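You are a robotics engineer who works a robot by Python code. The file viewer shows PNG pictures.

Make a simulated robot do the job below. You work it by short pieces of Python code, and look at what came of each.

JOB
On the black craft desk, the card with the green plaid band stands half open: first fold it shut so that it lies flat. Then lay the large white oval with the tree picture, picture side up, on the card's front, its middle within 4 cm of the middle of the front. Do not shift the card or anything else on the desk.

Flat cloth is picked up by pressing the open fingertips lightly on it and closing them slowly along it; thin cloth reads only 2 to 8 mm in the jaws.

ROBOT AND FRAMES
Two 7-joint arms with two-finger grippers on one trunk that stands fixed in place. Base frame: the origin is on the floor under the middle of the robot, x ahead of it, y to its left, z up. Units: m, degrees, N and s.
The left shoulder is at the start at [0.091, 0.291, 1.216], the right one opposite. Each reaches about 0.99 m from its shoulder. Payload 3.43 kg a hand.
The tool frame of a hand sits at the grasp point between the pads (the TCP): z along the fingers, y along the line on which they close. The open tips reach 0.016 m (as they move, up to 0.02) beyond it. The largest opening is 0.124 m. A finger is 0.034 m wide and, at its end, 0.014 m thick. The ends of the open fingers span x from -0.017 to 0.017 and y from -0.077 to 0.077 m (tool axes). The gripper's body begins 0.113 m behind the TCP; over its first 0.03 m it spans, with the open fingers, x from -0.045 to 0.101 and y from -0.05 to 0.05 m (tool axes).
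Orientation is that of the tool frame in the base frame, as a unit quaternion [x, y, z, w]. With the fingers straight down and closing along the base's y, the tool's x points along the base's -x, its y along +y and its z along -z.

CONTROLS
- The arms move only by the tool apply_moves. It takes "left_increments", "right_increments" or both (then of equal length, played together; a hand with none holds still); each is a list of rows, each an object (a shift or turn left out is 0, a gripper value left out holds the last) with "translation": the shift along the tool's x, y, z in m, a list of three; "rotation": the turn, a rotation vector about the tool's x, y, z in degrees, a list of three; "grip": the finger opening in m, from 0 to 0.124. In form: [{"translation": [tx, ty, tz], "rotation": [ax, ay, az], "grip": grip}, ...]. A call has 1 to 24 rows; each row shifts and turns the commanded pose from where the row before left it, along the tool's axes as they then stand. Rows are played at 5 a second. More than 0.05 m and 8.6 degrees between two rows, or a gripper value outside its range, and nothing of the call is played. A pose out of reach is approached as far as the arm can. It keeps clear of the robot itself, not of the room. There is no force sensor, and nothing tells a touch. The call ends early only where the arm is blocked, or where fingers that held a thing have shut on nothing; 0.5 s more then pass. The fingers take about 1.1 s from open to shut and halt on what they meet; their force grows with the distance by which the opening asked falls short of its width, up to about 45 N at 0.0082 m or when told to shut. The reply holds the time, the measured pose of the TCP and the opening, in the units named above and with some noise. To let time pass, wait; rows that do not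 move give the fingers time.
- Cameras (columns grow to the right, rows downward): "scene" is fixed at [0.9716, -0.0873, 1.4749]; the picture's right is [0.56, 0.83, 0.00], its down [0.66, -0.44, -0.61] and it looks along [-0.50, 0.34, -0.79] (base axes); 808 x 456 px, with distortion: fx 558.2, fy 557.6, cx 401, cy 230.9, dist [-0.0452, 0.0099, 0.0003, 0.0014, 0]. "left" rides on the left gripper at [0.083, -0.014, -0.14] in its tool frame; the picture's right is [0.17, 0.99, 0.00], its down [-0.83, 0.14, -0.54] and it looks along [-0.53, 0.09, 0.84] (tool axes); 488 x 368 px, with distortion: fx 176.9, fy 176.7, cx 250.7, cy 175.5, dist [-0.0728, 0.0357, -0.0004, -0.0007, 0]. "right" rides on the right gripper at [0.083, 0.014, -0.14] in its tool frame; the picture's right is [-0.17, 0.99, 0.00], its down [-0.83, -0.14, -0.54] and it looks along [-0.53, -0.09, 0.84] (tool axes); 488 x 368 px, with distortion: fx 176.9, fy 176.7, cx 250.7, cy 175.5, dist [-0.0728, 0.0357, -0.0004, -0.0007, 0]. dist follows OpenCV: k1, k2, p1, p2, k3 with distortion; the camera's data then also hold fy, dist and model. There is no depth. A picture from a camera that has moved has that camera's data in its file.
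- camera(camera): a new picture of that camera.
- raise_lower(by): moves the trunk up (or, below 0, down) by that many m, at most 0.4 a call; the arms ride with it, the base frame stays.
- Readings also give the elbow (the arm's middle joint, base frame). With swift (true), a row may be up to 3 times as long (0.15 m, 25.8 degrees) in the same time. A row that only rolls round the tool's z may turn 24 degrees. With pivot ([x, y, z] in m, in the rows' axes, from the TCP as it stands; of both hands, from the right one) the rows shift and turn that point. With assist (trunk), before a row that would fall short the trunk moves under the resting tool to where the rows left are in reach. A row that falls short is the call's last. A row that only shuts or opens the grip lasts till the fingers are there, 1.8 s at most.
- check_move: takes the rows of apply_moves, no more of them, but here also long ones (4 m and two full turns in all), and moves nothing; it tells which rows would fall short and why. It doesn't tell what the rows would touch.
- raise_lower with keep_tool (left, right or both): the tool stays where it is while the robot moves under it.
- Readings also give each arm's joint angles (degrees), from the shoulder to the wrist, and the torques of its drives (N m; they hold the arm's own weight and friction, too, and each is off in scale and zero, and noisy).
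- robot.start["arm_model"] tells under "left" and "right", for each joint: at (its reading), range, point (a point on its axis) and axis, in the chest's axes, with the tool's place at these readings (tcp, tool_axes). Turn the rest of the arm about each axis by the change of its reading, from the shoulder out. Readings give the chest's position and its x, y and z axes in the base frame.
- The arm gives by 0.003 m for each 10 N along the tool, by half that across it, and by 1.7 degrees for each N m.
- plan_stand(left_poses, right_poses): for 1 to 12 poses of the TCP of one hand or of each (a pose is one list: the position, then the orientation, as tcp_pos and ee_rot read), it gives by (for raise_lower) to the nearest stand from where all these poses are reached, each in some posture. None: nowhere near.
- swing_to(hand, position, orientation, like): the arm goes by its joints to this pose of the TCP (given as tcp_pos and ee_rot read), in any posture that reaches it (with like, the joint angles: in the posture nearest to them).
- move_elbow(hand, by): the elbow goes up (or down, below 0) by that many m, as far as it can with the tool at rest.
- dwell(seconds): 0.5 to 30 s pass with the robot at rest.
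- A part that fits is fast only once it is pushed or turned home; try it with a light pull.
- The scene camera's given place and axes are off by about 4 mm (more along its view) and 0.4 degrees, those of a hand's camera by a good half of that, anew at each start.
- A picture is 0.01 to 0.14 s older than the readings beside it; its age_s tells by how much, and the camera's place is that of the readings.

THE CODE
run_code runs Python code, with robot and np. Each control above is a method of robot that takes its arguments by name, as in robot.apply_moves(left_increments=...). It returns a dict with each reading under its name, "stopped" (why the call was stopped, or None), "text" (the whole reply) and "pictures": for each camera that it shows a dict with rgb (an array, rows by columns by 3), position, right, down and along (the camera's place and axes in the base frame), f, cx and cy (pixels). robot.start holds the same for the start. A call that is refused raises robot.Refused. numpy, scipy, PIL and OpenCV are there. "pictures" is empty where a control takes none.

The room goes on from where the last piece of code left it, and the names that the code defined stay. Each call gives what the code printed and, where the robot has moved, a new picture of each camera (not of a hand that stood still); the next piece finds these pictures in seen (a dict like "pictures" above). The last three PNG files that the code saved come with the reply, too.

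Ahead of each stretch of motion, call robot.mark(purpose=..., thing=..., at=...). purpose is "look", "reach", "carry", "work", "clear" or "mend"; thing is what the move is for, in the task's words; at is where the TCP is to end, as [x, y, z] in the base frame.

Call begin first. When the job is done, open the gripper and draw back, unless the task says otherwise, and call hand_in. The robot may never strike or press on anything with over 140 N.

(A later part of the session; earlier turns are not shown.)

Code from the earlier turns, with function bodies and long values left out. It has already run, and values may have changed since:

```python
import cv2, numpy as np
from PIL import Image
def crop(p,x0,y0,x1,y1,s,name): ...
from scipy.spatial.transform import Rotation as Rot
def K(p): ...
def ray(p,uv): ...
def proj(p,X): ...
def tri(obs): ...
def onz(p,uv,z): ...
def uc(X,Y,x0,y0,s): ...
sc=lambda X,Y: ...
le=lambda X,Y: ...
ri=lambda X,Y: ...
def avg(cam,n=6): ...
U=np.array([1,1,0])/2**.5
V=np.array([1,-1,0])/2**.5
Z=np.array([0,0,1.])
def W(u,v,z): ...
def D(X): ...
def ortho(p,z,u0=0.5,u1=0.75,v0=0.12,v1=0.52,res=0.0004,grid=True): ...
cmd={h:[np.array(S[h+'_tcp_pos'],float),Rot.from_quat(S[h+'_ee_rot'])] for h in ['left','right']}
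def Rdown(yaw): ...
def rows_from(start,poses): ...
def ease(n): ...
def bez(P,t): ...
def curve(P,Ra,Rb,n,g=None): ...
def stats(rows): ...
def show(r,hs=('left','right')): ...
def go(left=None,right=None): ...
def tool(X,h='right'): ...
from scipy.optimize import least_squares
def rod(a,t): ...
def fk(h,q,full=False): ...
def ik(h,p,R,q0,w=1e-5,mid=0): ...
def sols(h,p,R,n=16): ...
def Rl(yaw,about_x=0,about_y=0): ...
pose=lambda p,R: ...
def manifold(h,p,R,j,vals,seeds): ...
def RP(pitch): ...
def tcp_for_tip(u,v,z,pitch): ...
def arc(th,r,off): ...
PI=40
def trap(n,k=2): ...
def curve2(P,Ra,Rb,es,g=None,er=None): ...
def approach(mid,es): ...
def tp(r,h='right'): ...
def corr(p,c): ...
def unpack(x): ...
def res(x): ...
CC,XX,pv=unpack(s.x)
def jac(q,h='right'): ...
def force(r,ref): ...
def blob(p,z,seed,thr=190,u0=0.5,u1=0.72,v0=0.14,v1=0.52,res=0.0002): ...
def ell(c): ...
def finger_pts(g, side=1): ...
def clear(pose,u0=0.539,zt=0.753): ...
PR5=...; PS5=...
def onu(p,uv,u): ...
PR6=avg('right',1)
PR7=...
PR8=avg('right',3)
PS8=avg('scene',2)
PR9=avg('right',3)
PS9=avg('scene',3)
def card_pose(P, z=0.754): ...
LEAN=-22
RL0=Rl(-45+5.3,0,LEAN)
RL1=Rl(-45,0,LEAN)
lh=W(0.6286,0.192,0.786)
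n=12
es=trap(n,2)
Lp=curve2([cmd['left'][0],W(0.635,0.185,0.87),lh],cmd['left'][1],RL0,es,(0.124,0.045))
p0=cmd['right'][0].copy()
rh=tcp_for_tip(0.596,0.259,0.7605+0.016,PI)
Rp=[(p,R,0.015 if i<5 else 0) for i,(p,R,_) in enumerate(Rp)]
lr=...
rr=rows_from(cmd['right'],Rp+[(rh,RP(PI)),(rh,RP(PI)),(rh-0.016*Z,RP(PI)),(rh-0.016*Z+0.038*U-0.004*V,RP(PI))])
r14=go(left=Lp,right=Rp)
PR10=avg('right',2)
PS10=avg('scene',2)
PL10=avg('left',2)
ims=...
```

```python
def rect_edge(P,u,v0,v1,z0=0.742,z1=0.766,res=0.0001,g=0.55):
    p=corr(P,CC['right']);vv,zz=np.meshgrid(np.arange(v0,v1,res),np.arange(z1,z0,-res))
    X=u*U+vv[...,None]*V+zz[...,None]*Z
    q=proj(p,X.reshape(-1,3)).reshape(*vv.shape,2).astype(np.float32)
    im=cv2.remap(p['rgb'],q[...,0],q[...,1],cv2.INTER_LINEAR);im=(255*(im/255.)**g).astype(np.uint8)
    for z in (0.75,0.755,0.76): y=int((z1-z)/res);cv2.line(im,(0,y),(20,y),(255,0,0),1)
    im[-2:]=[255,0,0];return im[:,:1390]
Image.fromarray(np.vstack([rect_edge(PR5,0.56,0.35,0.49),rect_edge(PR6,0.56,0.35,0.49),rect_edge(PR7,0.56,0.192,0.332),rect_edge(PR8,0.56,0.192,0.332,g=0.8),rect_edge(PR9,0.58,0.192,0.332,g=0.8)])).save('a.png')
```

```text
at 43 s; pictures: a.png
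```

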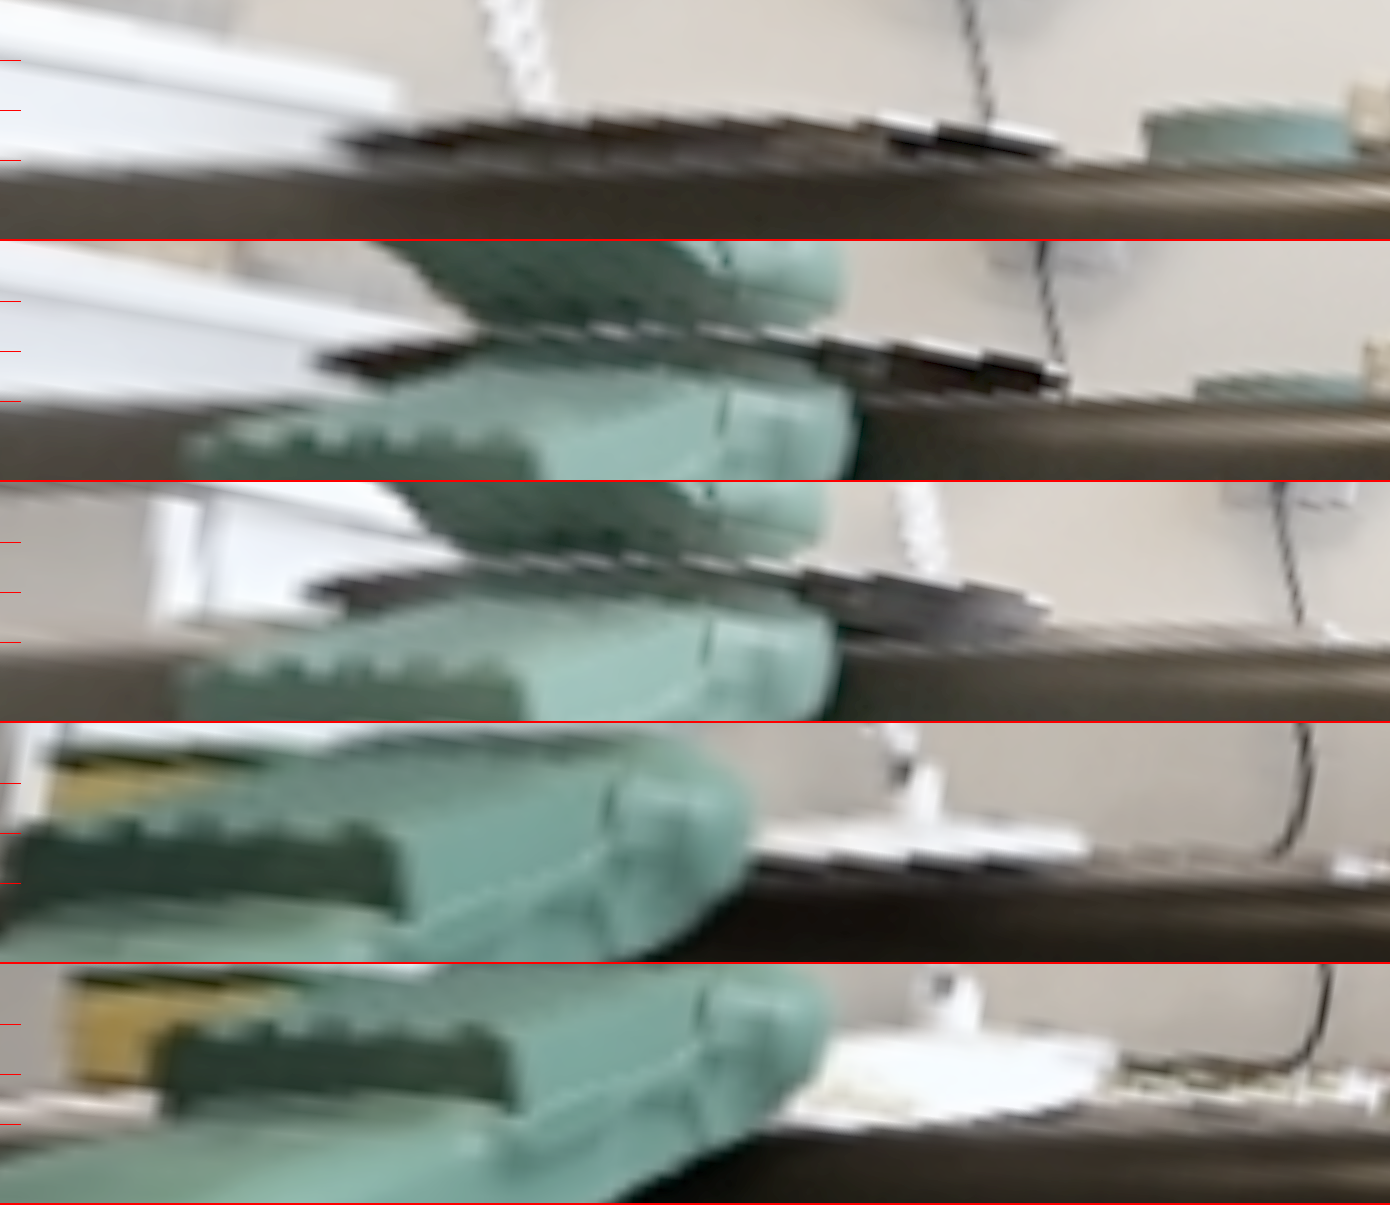

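```python
def forceh(r,ref,h):
    J=jac(r[h+'_joint angles'],h);dt=np.array(r[h+'_joint torques'])-np.array(ref[h+'_joint torques'])
    w=1/np.array([1.5,1.5,0.8,0.8,0.25,0.25,0.2])
    return D(-np.linalg.lstsq(J*w[:,None],dt*w,rcond=None)[0])
pr=cmd['right'][0].copy();pl0=cmd['left'][0].copy()
re=tcp_for_tip(0.632,0.252,0.7605,PI);le_=W(0.6286,0.192,0.776)
es=trap(8,2)
Rp=curve2([pr,re+0.018*Z,re+0.014*Z,re],RP(PI),RP(PI),es)
Lp=[(pl0+(le_-pl0)*e,RL0) for e in trap(6,1)];Lp+=[Lp[-1]]*2
t=robot.check_move(left_increments=rows_from(cmd['left'],Lp+[(W(0.6193,0.193,0.774),RL1)]),right_increments=rows_from(cmd['right'],Rp+[(re+0.022*U,RP(PI))]))['text'];print(t)
if 'every' in t:
    robot.mark(purpose='mend',thing='the large white oval with the tree picture',at=re.tolist())
    r15=go(left=Lp,right=Rp);print(forceh(r15,r14,'left'),forceh(r15,r14,'right'))
def look3(name='a.png',z=0.755):
    Ps={c:avg(c,2) for c in ('scene','right','left')}
    ims=[ortho(corr(Ps[c],CC[c]),z,u0=0.53,u1=0.71,v0=0.16,v1=0.34,res=0.0003) for c in Ps]
    ims.append(cv2.resize(Ps['left']['rgb'][90:250,170:330],ims[0].shape[1::-1],interpolation=cv2.INTER_CUBIC))
    Image.fromarray(np.vstack([np.hstack(ims[:2]),np.hstack(ims[2:])])).save(name);print('card',card_pose(Ps['scene']));return Ps
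```

```text
every row is in reach
t 45.0 stopped None
left uvz [0.6294 0.193  0.7755] cmd [0.6286 0.192  0.776 ] rot err [0.14 0.28 0.31] w 0.0451
   q [-41.7, 135.5, 35.6, 109.5, -25.0, -8.9, 106.9] tau [21.74, 2.99, 7.91, 0.08, 1.07, -0.28, -0.01]
right uvz [0.6299 0.2507 0.7715] cmd [0.6296 0.252  0.7716] rot err [ 0.02 -0.02  0.25] w 0.0
   q [86.1, -9.0, -85.0, 66.9, -18.2, -41.6, -17.8] tau [21.66, -8.85, 5.67, 5.1, 1.49, 0.37, -0.07]
[-0.0042 -1.0783  1.9917] [-2.3509  0.7132  3.6579]
at 45 s; pictures: scene, right, left
```

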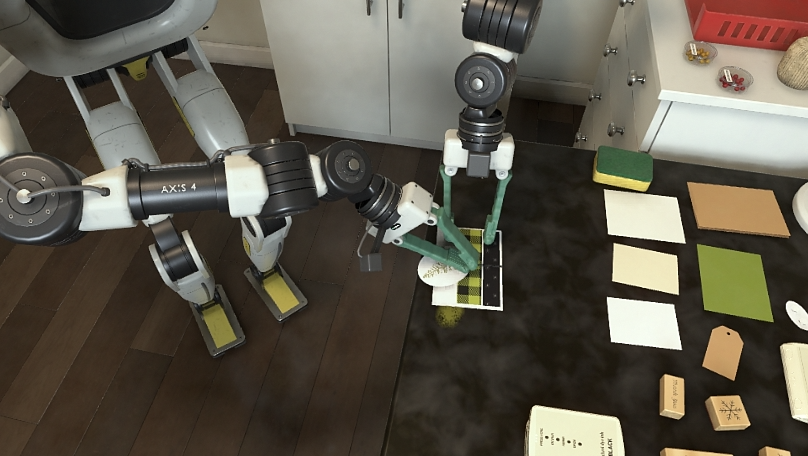

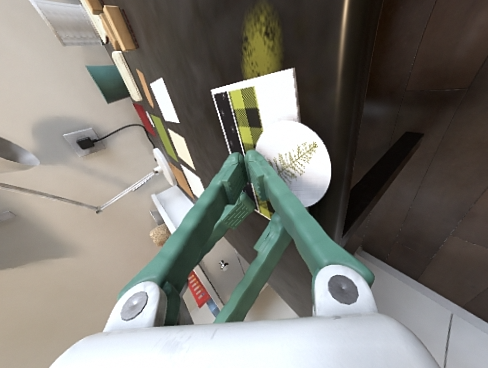

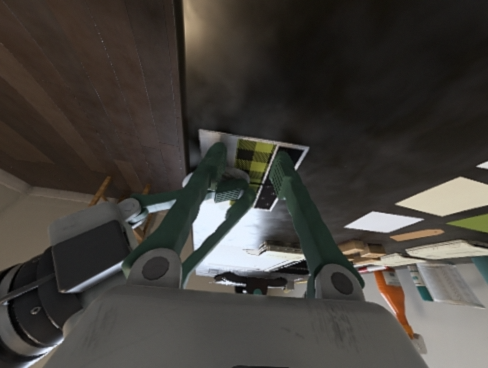

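```python
Q1=look3()
```

```text
card [15.6 -1.6  5. ]
at 45 s; pictures: a.png
```

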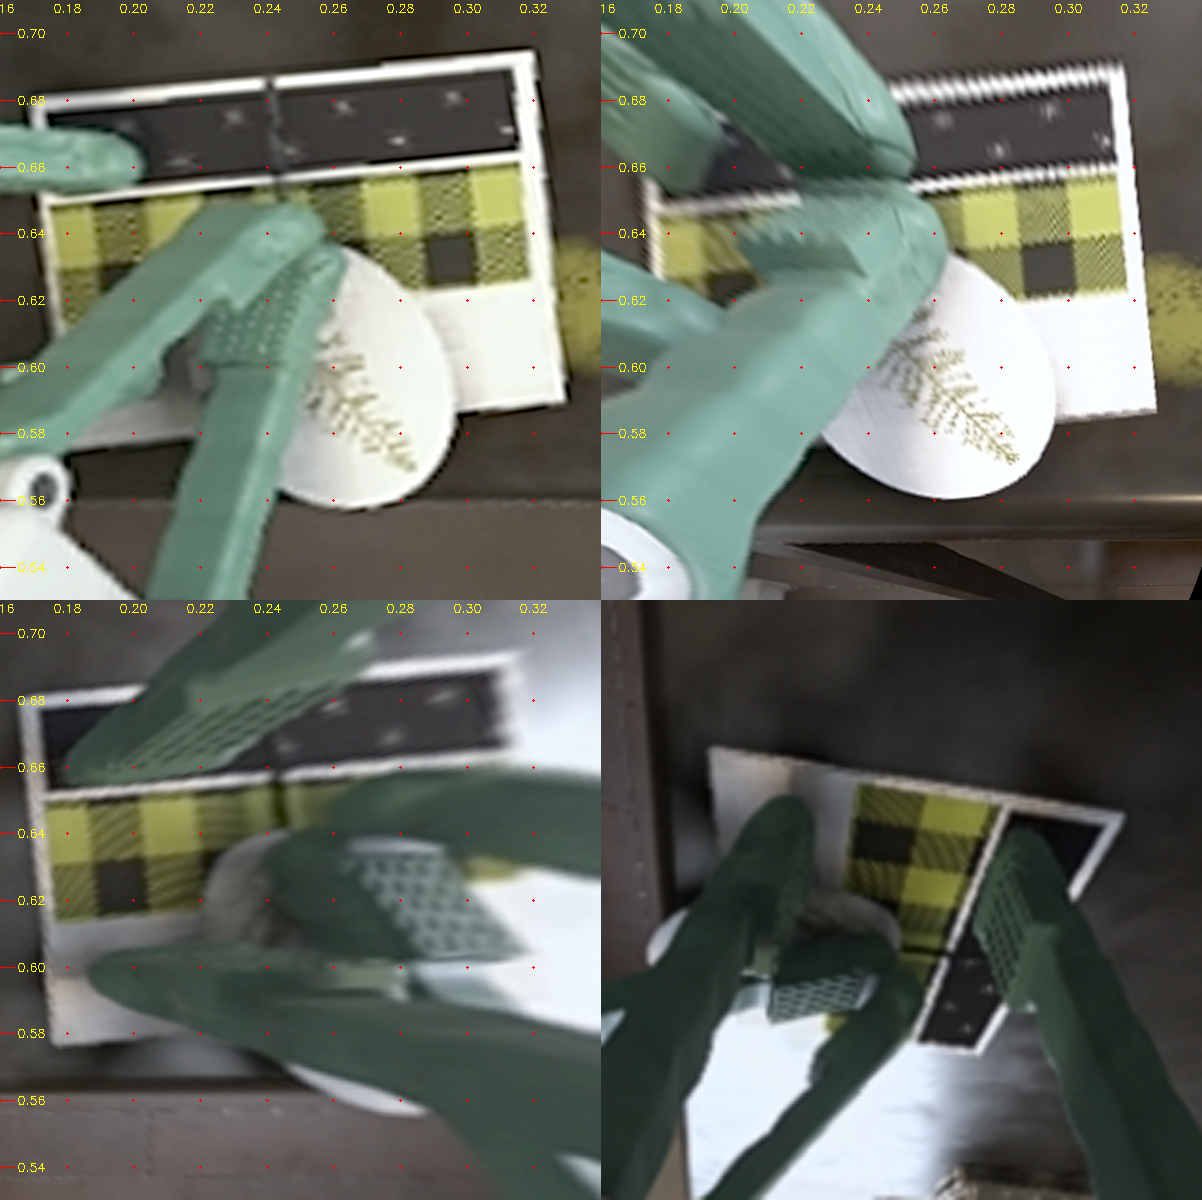

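```python
pr=cmd['right'][0].copy();pl0=cmd['left'][0].copy()
pr1=pr-0.0015*Z;pl1=pl0-0.003*Z
robot.mark(purpose='mend',thing='the card with the green plaid band',at=(pl1-0.0098*U+0.0013*V).tolist())
r16=go(left=[(pl0-0.002*Z,RL0),(pl1,RL0)],right=[(pr-0.001*Z,RP(PI)),(pr1,RP(PI))])
FL=forceh(r16,r14,'left');FR=forceh(r16,r15,'right');print(FL,FR)
if FL[2]>4.5:
    pr2=pr1+0.0215*U-0.003*V;pl2=pl1-0.0098*U+0.0013*V
    robot.mark(purpose='mend',thing='the large white oval with the tree picture',at=pr2.tolist())
    es=trap(9,1)
    r17=go(left=[(pl1+(pl2-pl1)*e,Rl(-45+5.3-5.1*e,0,LEAN)) for e in es],right=[(pr1+(pr2-pr1)*e,RP(PI)) for e in es])
    print(forceh(r17,r14,'left'),forceh(r17,r15,'right'))
```

```text
t 45.7 stopped None
left uvz [0.6277 0.192  0.7736] cmd [0.6286 0.192  0.773 ] rot err [0.12 0.15 0.17] w 0.0451
   q [-41.9, 135.5, 35.6, 109.4, -24.9, -9.0, 106.8] tau [18.78, 3.52, 6.48, 0.19, 0.81, -0.12, -0.02]
right uvz [0.6297 0.2508 0.771 ] cmd [0.6296 0.252  0.7701] rot err [ 0.24 -0.16  0.34] w 0.0
   q [86.1, -9.0, -85.1, 66.7, -17.9, -41.5, -17.9] tau [19.98, -9.1, 4.88, 4.89, 1.02, 0.29, -0.04]
[ 0.0248 -2.9561  9.177 ] [0.9897 0.4673 1.4751]
t 48.2 stopped None
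left uvz [0.6203 0.1925 0.7735] cmd [0.6188 0.1933 0.773 ] rot err [ 0.09 -0.22  0.18] w 0.0451
   q [-41.7, 135.6, 35.1, 109.6, -23.6, -7.6, 102.0] tau [18.07, 3.08, 6.2, 1.6, 0.4, 0.26, 0.02]
right uvz [0.6512 0.2469 0.7714] cmd [0.6511 0.249  0.7701] rot err [ 0.09 -0.11  0.36] w 0.0
   q [86.8, -12.7, -84.5, 60.1, -18.0, -38.7, -18.9] tau [21.77, -9.46, 4.98, 5.41, 1.46, 0.36, -0.01]
[ 1.8684 -0.6264  7.2243] [ 0.536   0.3    -0.1464]
at 49 s; pictures: scene, right, left
```

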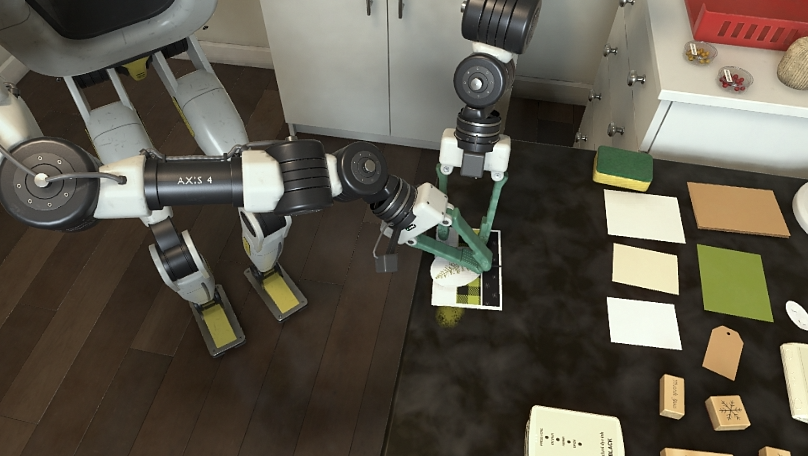

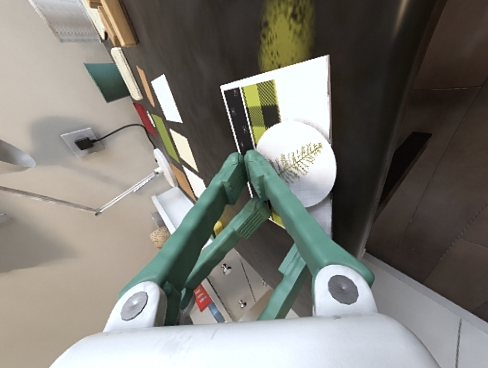

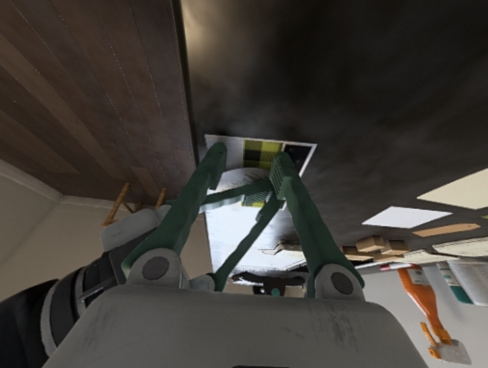

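```python
Q2=look3()
```

```text
card [13.8 -1.5  5.6]
at 55 s; pictures: a.png
```

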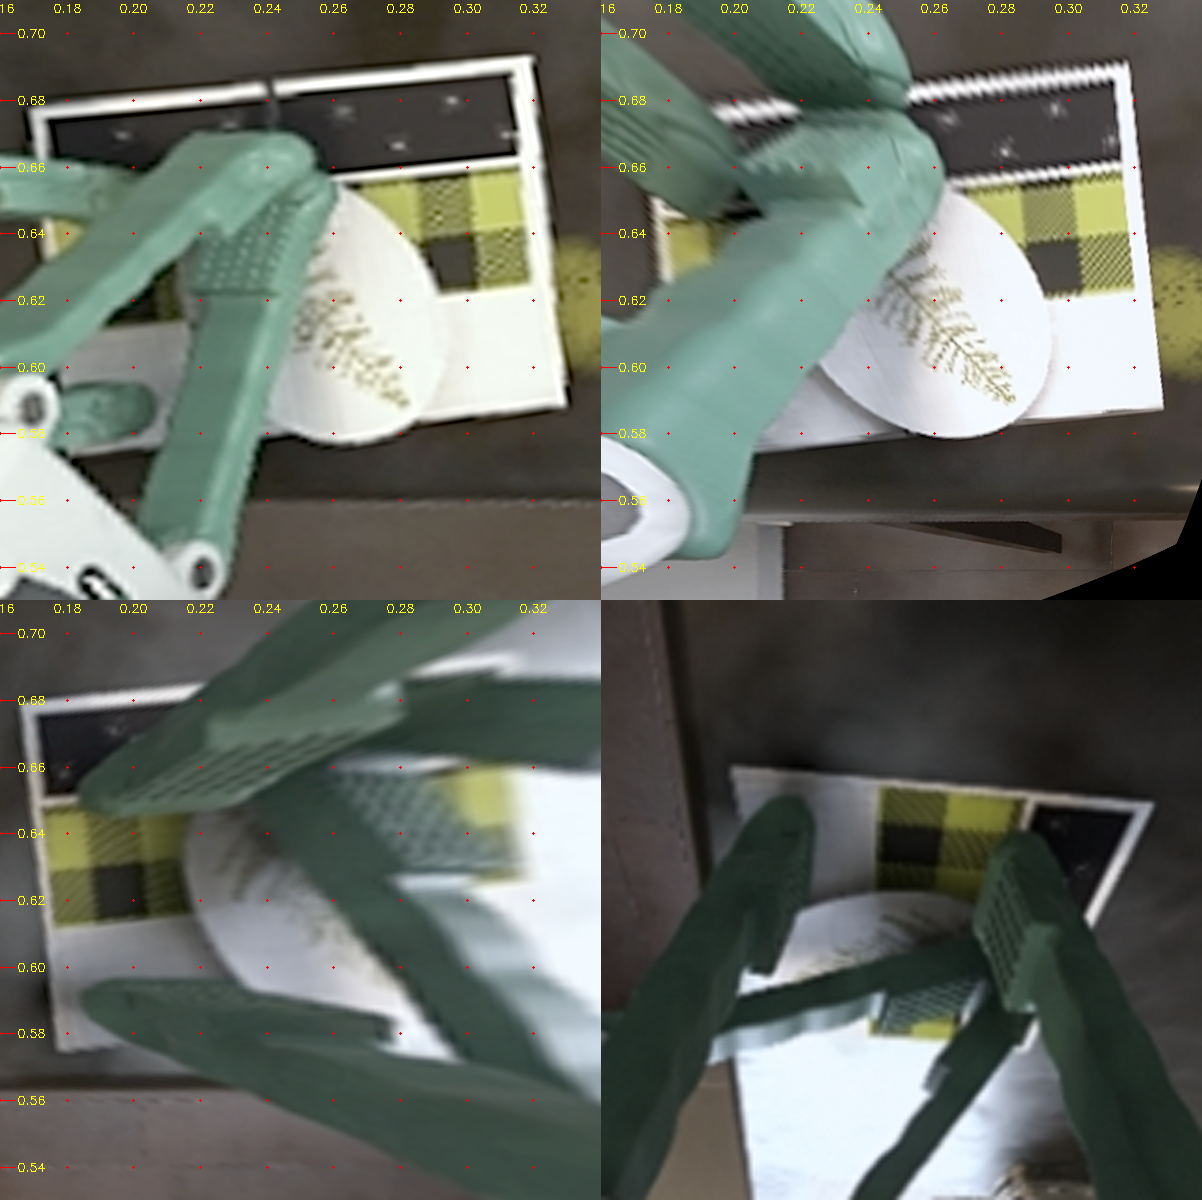

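```python
pr=cmd['right'][0].copy();pl0=cmd['left'][0].copy();RLa=cmd['left'][1]
pr1=pr+0.014*U-0.001*V;pl1=pl0-0.001*Z
pr2=pr1-0.0137*U+0.0049*V;pl2=pl1-0.0078*U+0.0005*V
rz=lambda a:Rot.from_euler('z',a,degrees=True)
e1=trap(5,1);e2=trap(8,1)
Lp=[(pl0+(pl1-pl0)*e,RLa) for e in e1]+[(pl1+(pl2-pl1)*e,rz(-5.6*e)*RLa) for e in e2]
Rp=[(pr+(pr1-pr)*e,RP(PI)) for e in e1]+[(pr1+(pr2-pr1)*e,rz(-3*e)*RP(PI)) for e in e2]
t=robot.check_move(left_increments=rows_from(cmd['left'],Lp),right_increments=rows_from(cmd['right'],Rp))['text'];print(t)
if 'every' in t:
    robot.mark(purpose='mend',thing='the card with the green plaid band',at=pl2.tolist())
    r18=go(left=Lp,right=Rp)
```

```text
every row is in reach
t 62.1 stopped None
left uvz [0.6116 0.1939 0.7739] cmd [0.611  0.1938 0.772 ] rot err [ 0.18 -0.11  0.29] w 0.0451
   q [-41.4, 136.2, 34.6, 109.4, -23.1, -5.3, 97.3] tau [19.51, 2.53, 5.7, 0.78, 0.16, 0.13, -0.09]
right uvz [0.6503 0.2511 0.7711] cmd [0.6514 0.2529 0.7701] rot err [ 0.41 -0.06 -0.02] w 0.0
   q [86.1, -13.2, -84.4, 60.0, -16.2, -41.4, -18.0] tau [20.71, -8.29, 4.67, 4.64, 1.21, -0.16, 0.0]
at 62 s; pictures: scene, right, left
```

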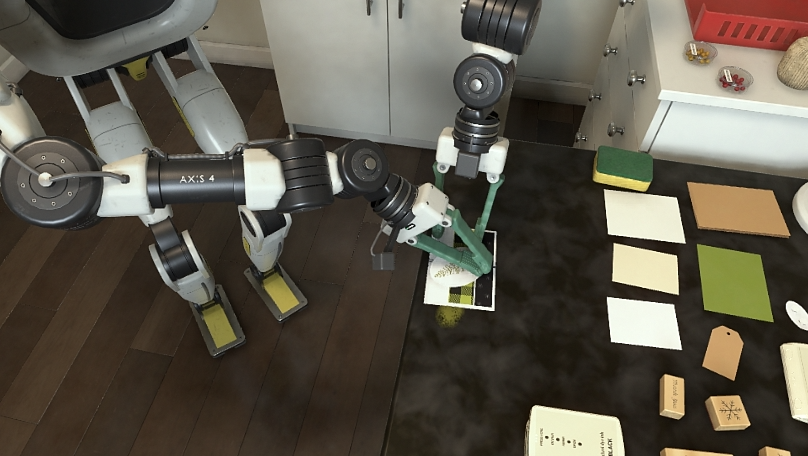

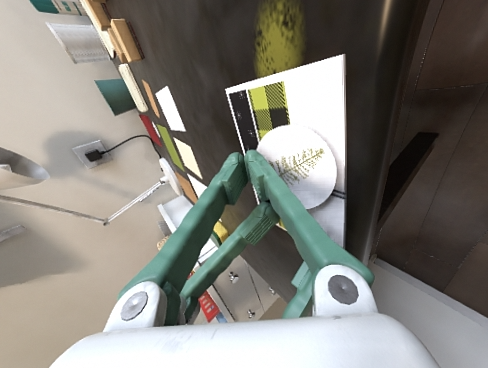

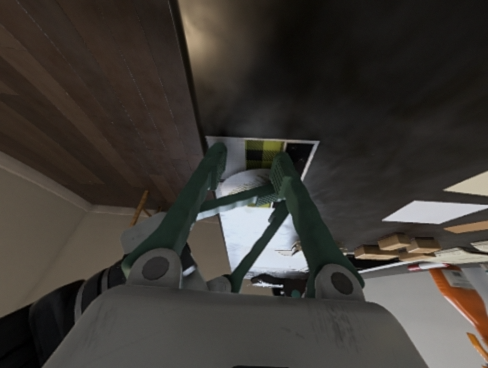

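```python
Q3=look3()
```

```text
card [ 5.1 -0.4  3.2]
at 69 s; pictures: a.png
```

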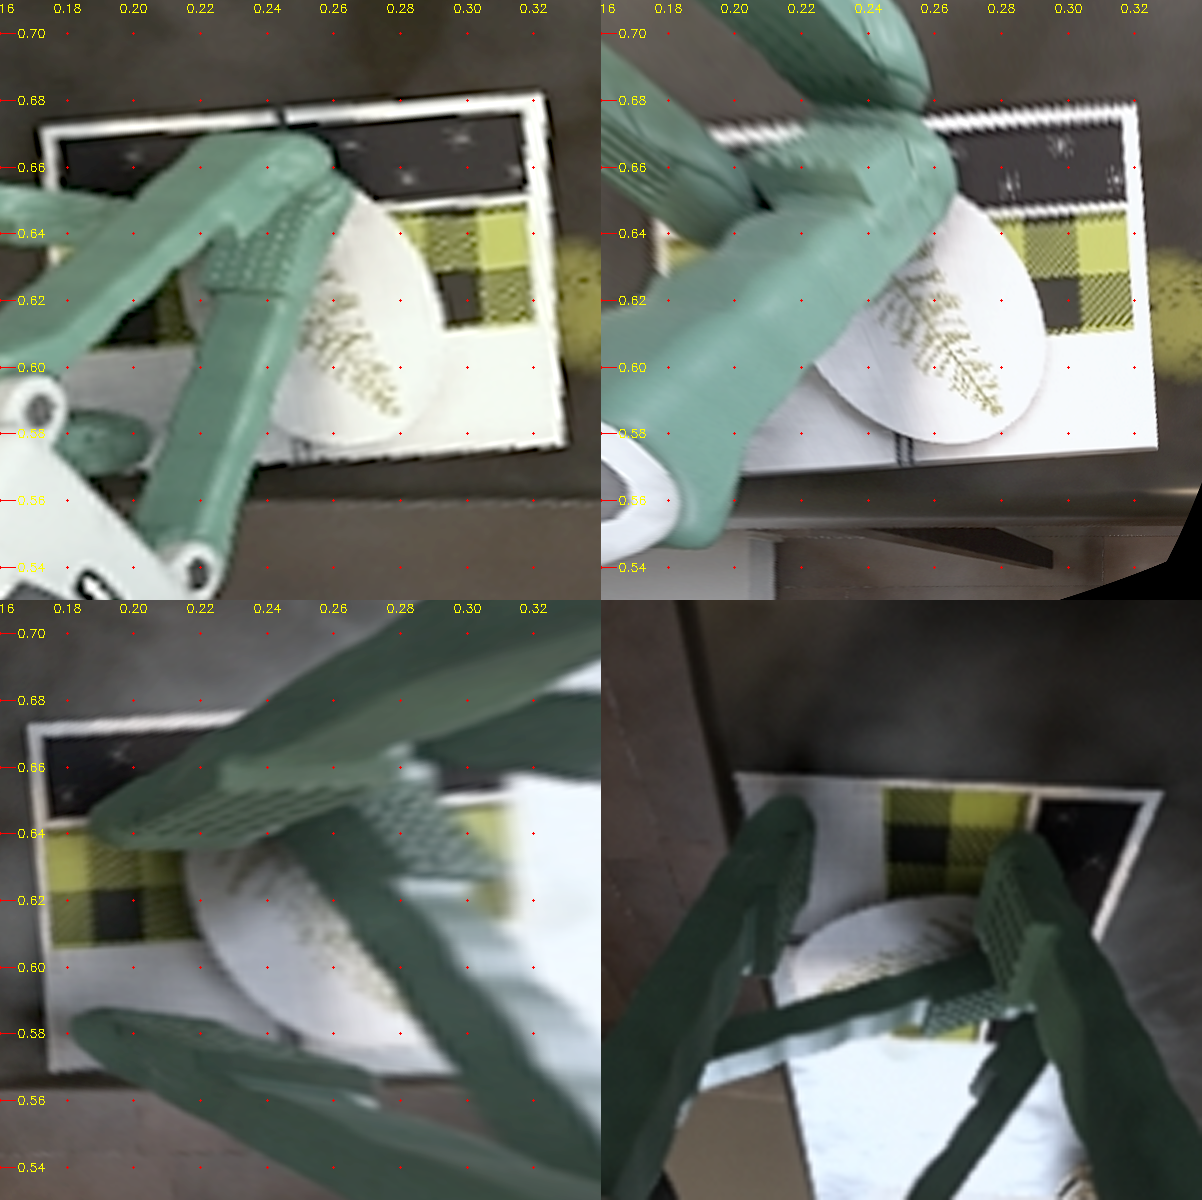

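```python
pr=cmd['right'][0].copy();pl0=cmd['left'][0].copy();RLa=cmd['left'][1];RRa=cmd['right'][1]
re=W(0.52,0.31,0.92);le_=W(0.62,0.11,0.93)
es=trap(12,4)
Rp=curve2([pr,pr+0.09*Z,re],RRa,RRa,es);Lp=curve2([pl0,pl0+0.07*Z,le_],RLa,RLa,es)
gs=np.clip((es-0.2)/0.7,0,1)
Rp=[(p,R,(0.124*g if 0.124*g>0.012 else 0)) for (p,R,_),g in zip(Rp,gs)];Lp=[(p,R,0.045+0.079*g) for (p,R,_),g in zip(Lp,gs)]
print([round(clear(p,0.55,0.757),3) for p in Rp])
t=robot.check_move(left_increments=rows_from(cmd['left'],Lp),right_increments=rows_from(cmd['right'],Rp))['text'];print(t)
if 'every' in t:
    robot.mark(purpose='clear',thing='the large white oval with the tree picture',at=re.tolist())
    r19=go(left=Lp,right=Rp)
```

```text
[np.float64(0.0), np.float64(0.011), np.float64(0.027), np.float64(0.047), np.float64(0.055), np.float64(0.066), np.float64(0.074), np.float64(0.082), np.float64(0.092), np.float64(0.104), np.float64(0.112), np.float64(0.117)]
every row is in reach
t 76.2 stopped None
left uvz [0.6208 0.1108 0.9276] cmd [0.62 0.11 0.93] rot err [0.06 0.07 0.03] w 0.1241
   q [-10.1, 119.3, 28.7, 124.5, -41.8, 6.0, 96.1] tau [16.55, 10.52, 8.62, -1.02, 0.9, -0.25, 0.05]
right uvz [0.5188 0.3089 0.919 ] cmd [0.52 0.31 0.92] rot err [ 0.22 -0.25  0.3 ] w 0.1242
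   q [82.1, 2.7, -58.0, 102.8, -61.3, -63.3, 4.0] tau [21.72, -6.49, 5.76, 5.78, 1.66, 0.03, 0.0]
at 76 s; pictures: scene, right, left
```

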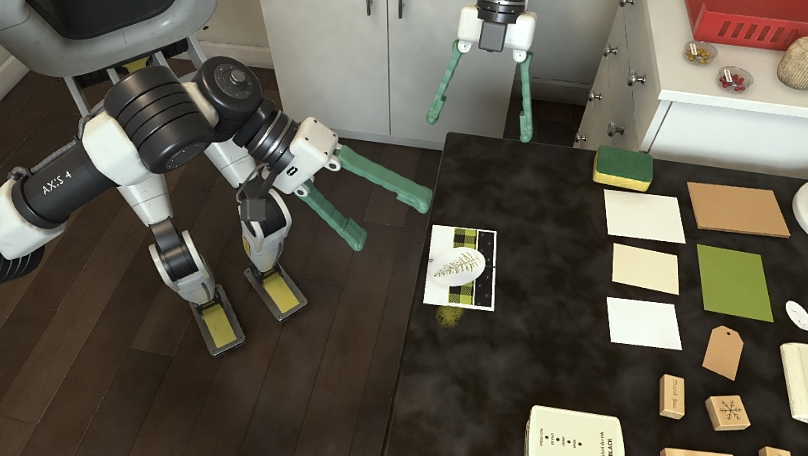

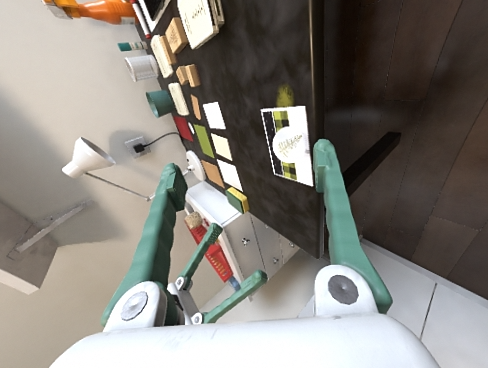

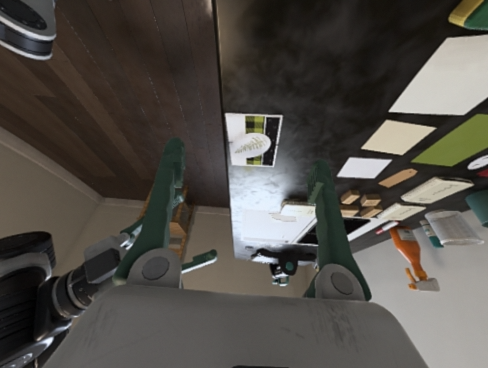

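```python
Q4=look3();crop(Q4['scene'],390,200,530,340,6,'b.png')
```

```text
card [ 5.  -0.4  3.3]
at 76 s; pictures: a.png, b.png
```

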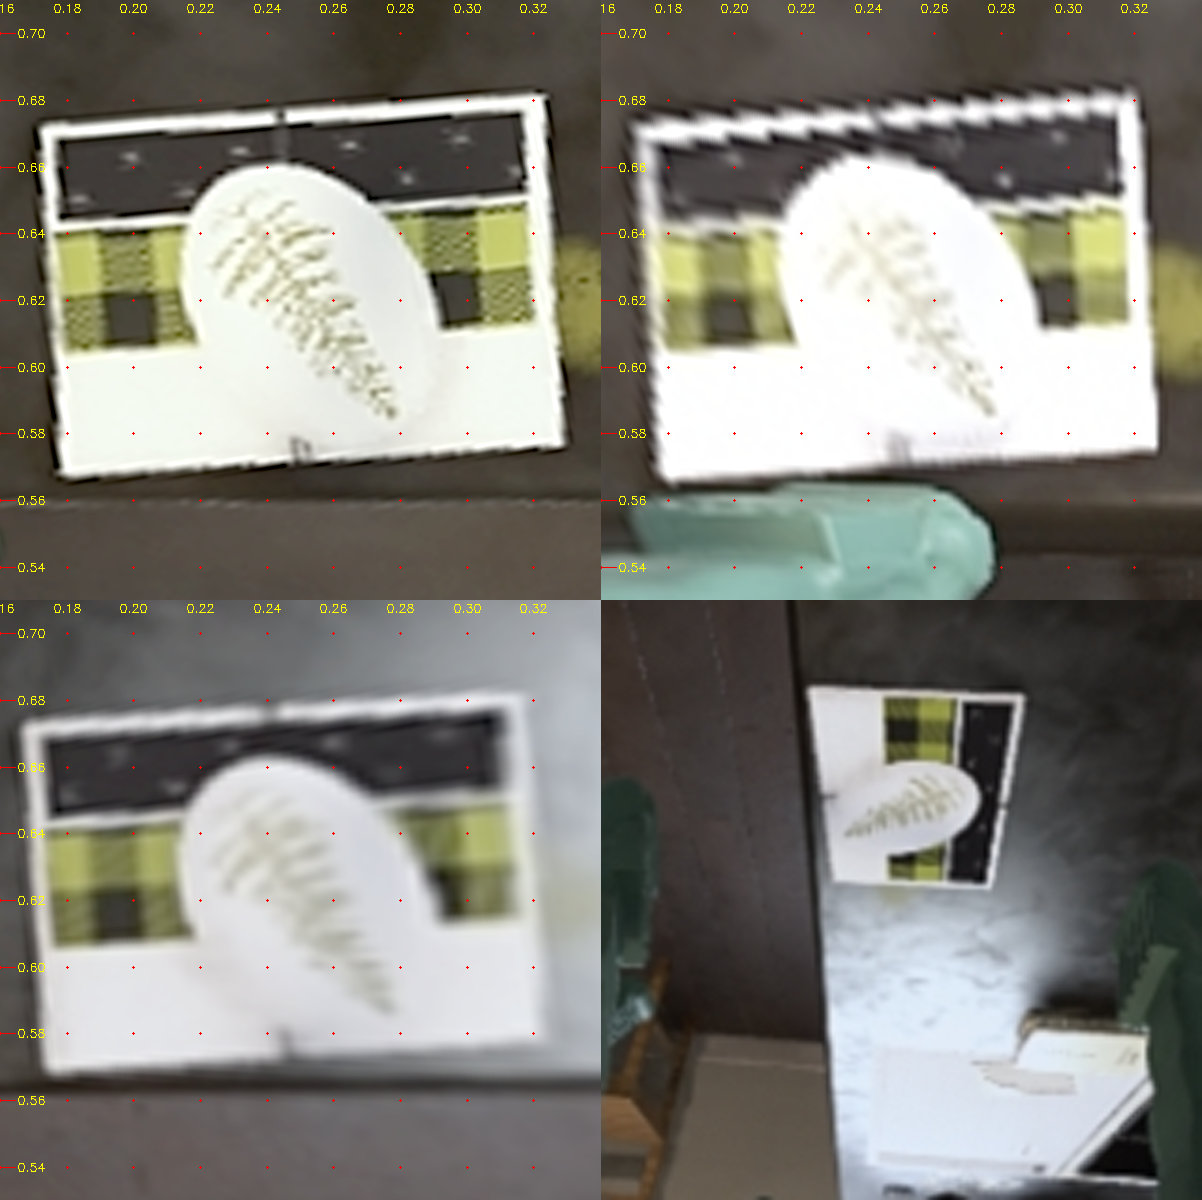

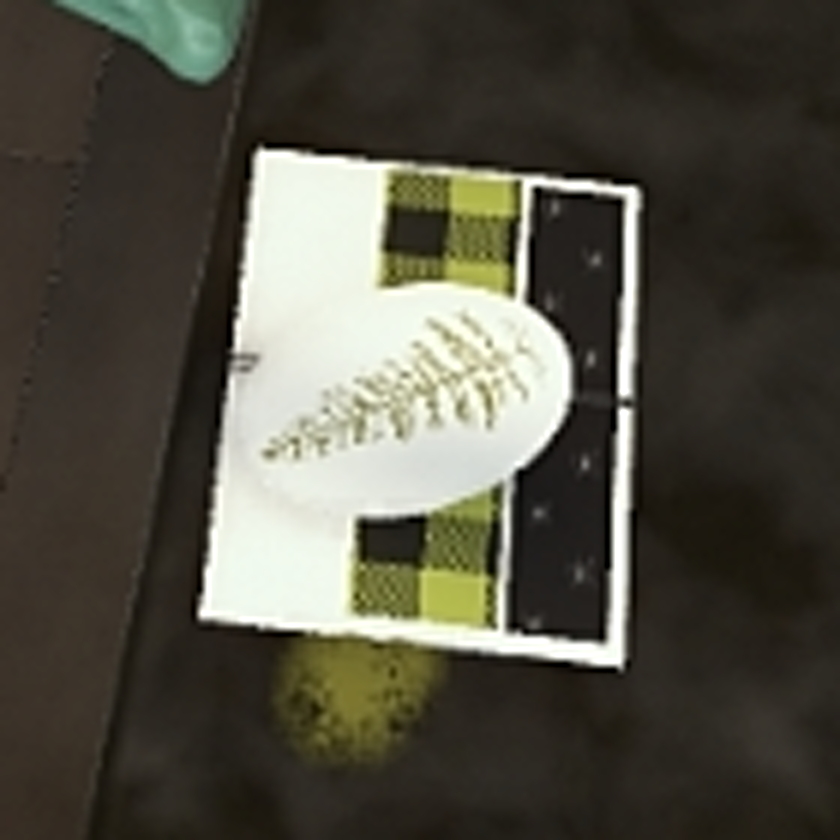

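Request:
hand_in()

```text
Handed in.
```

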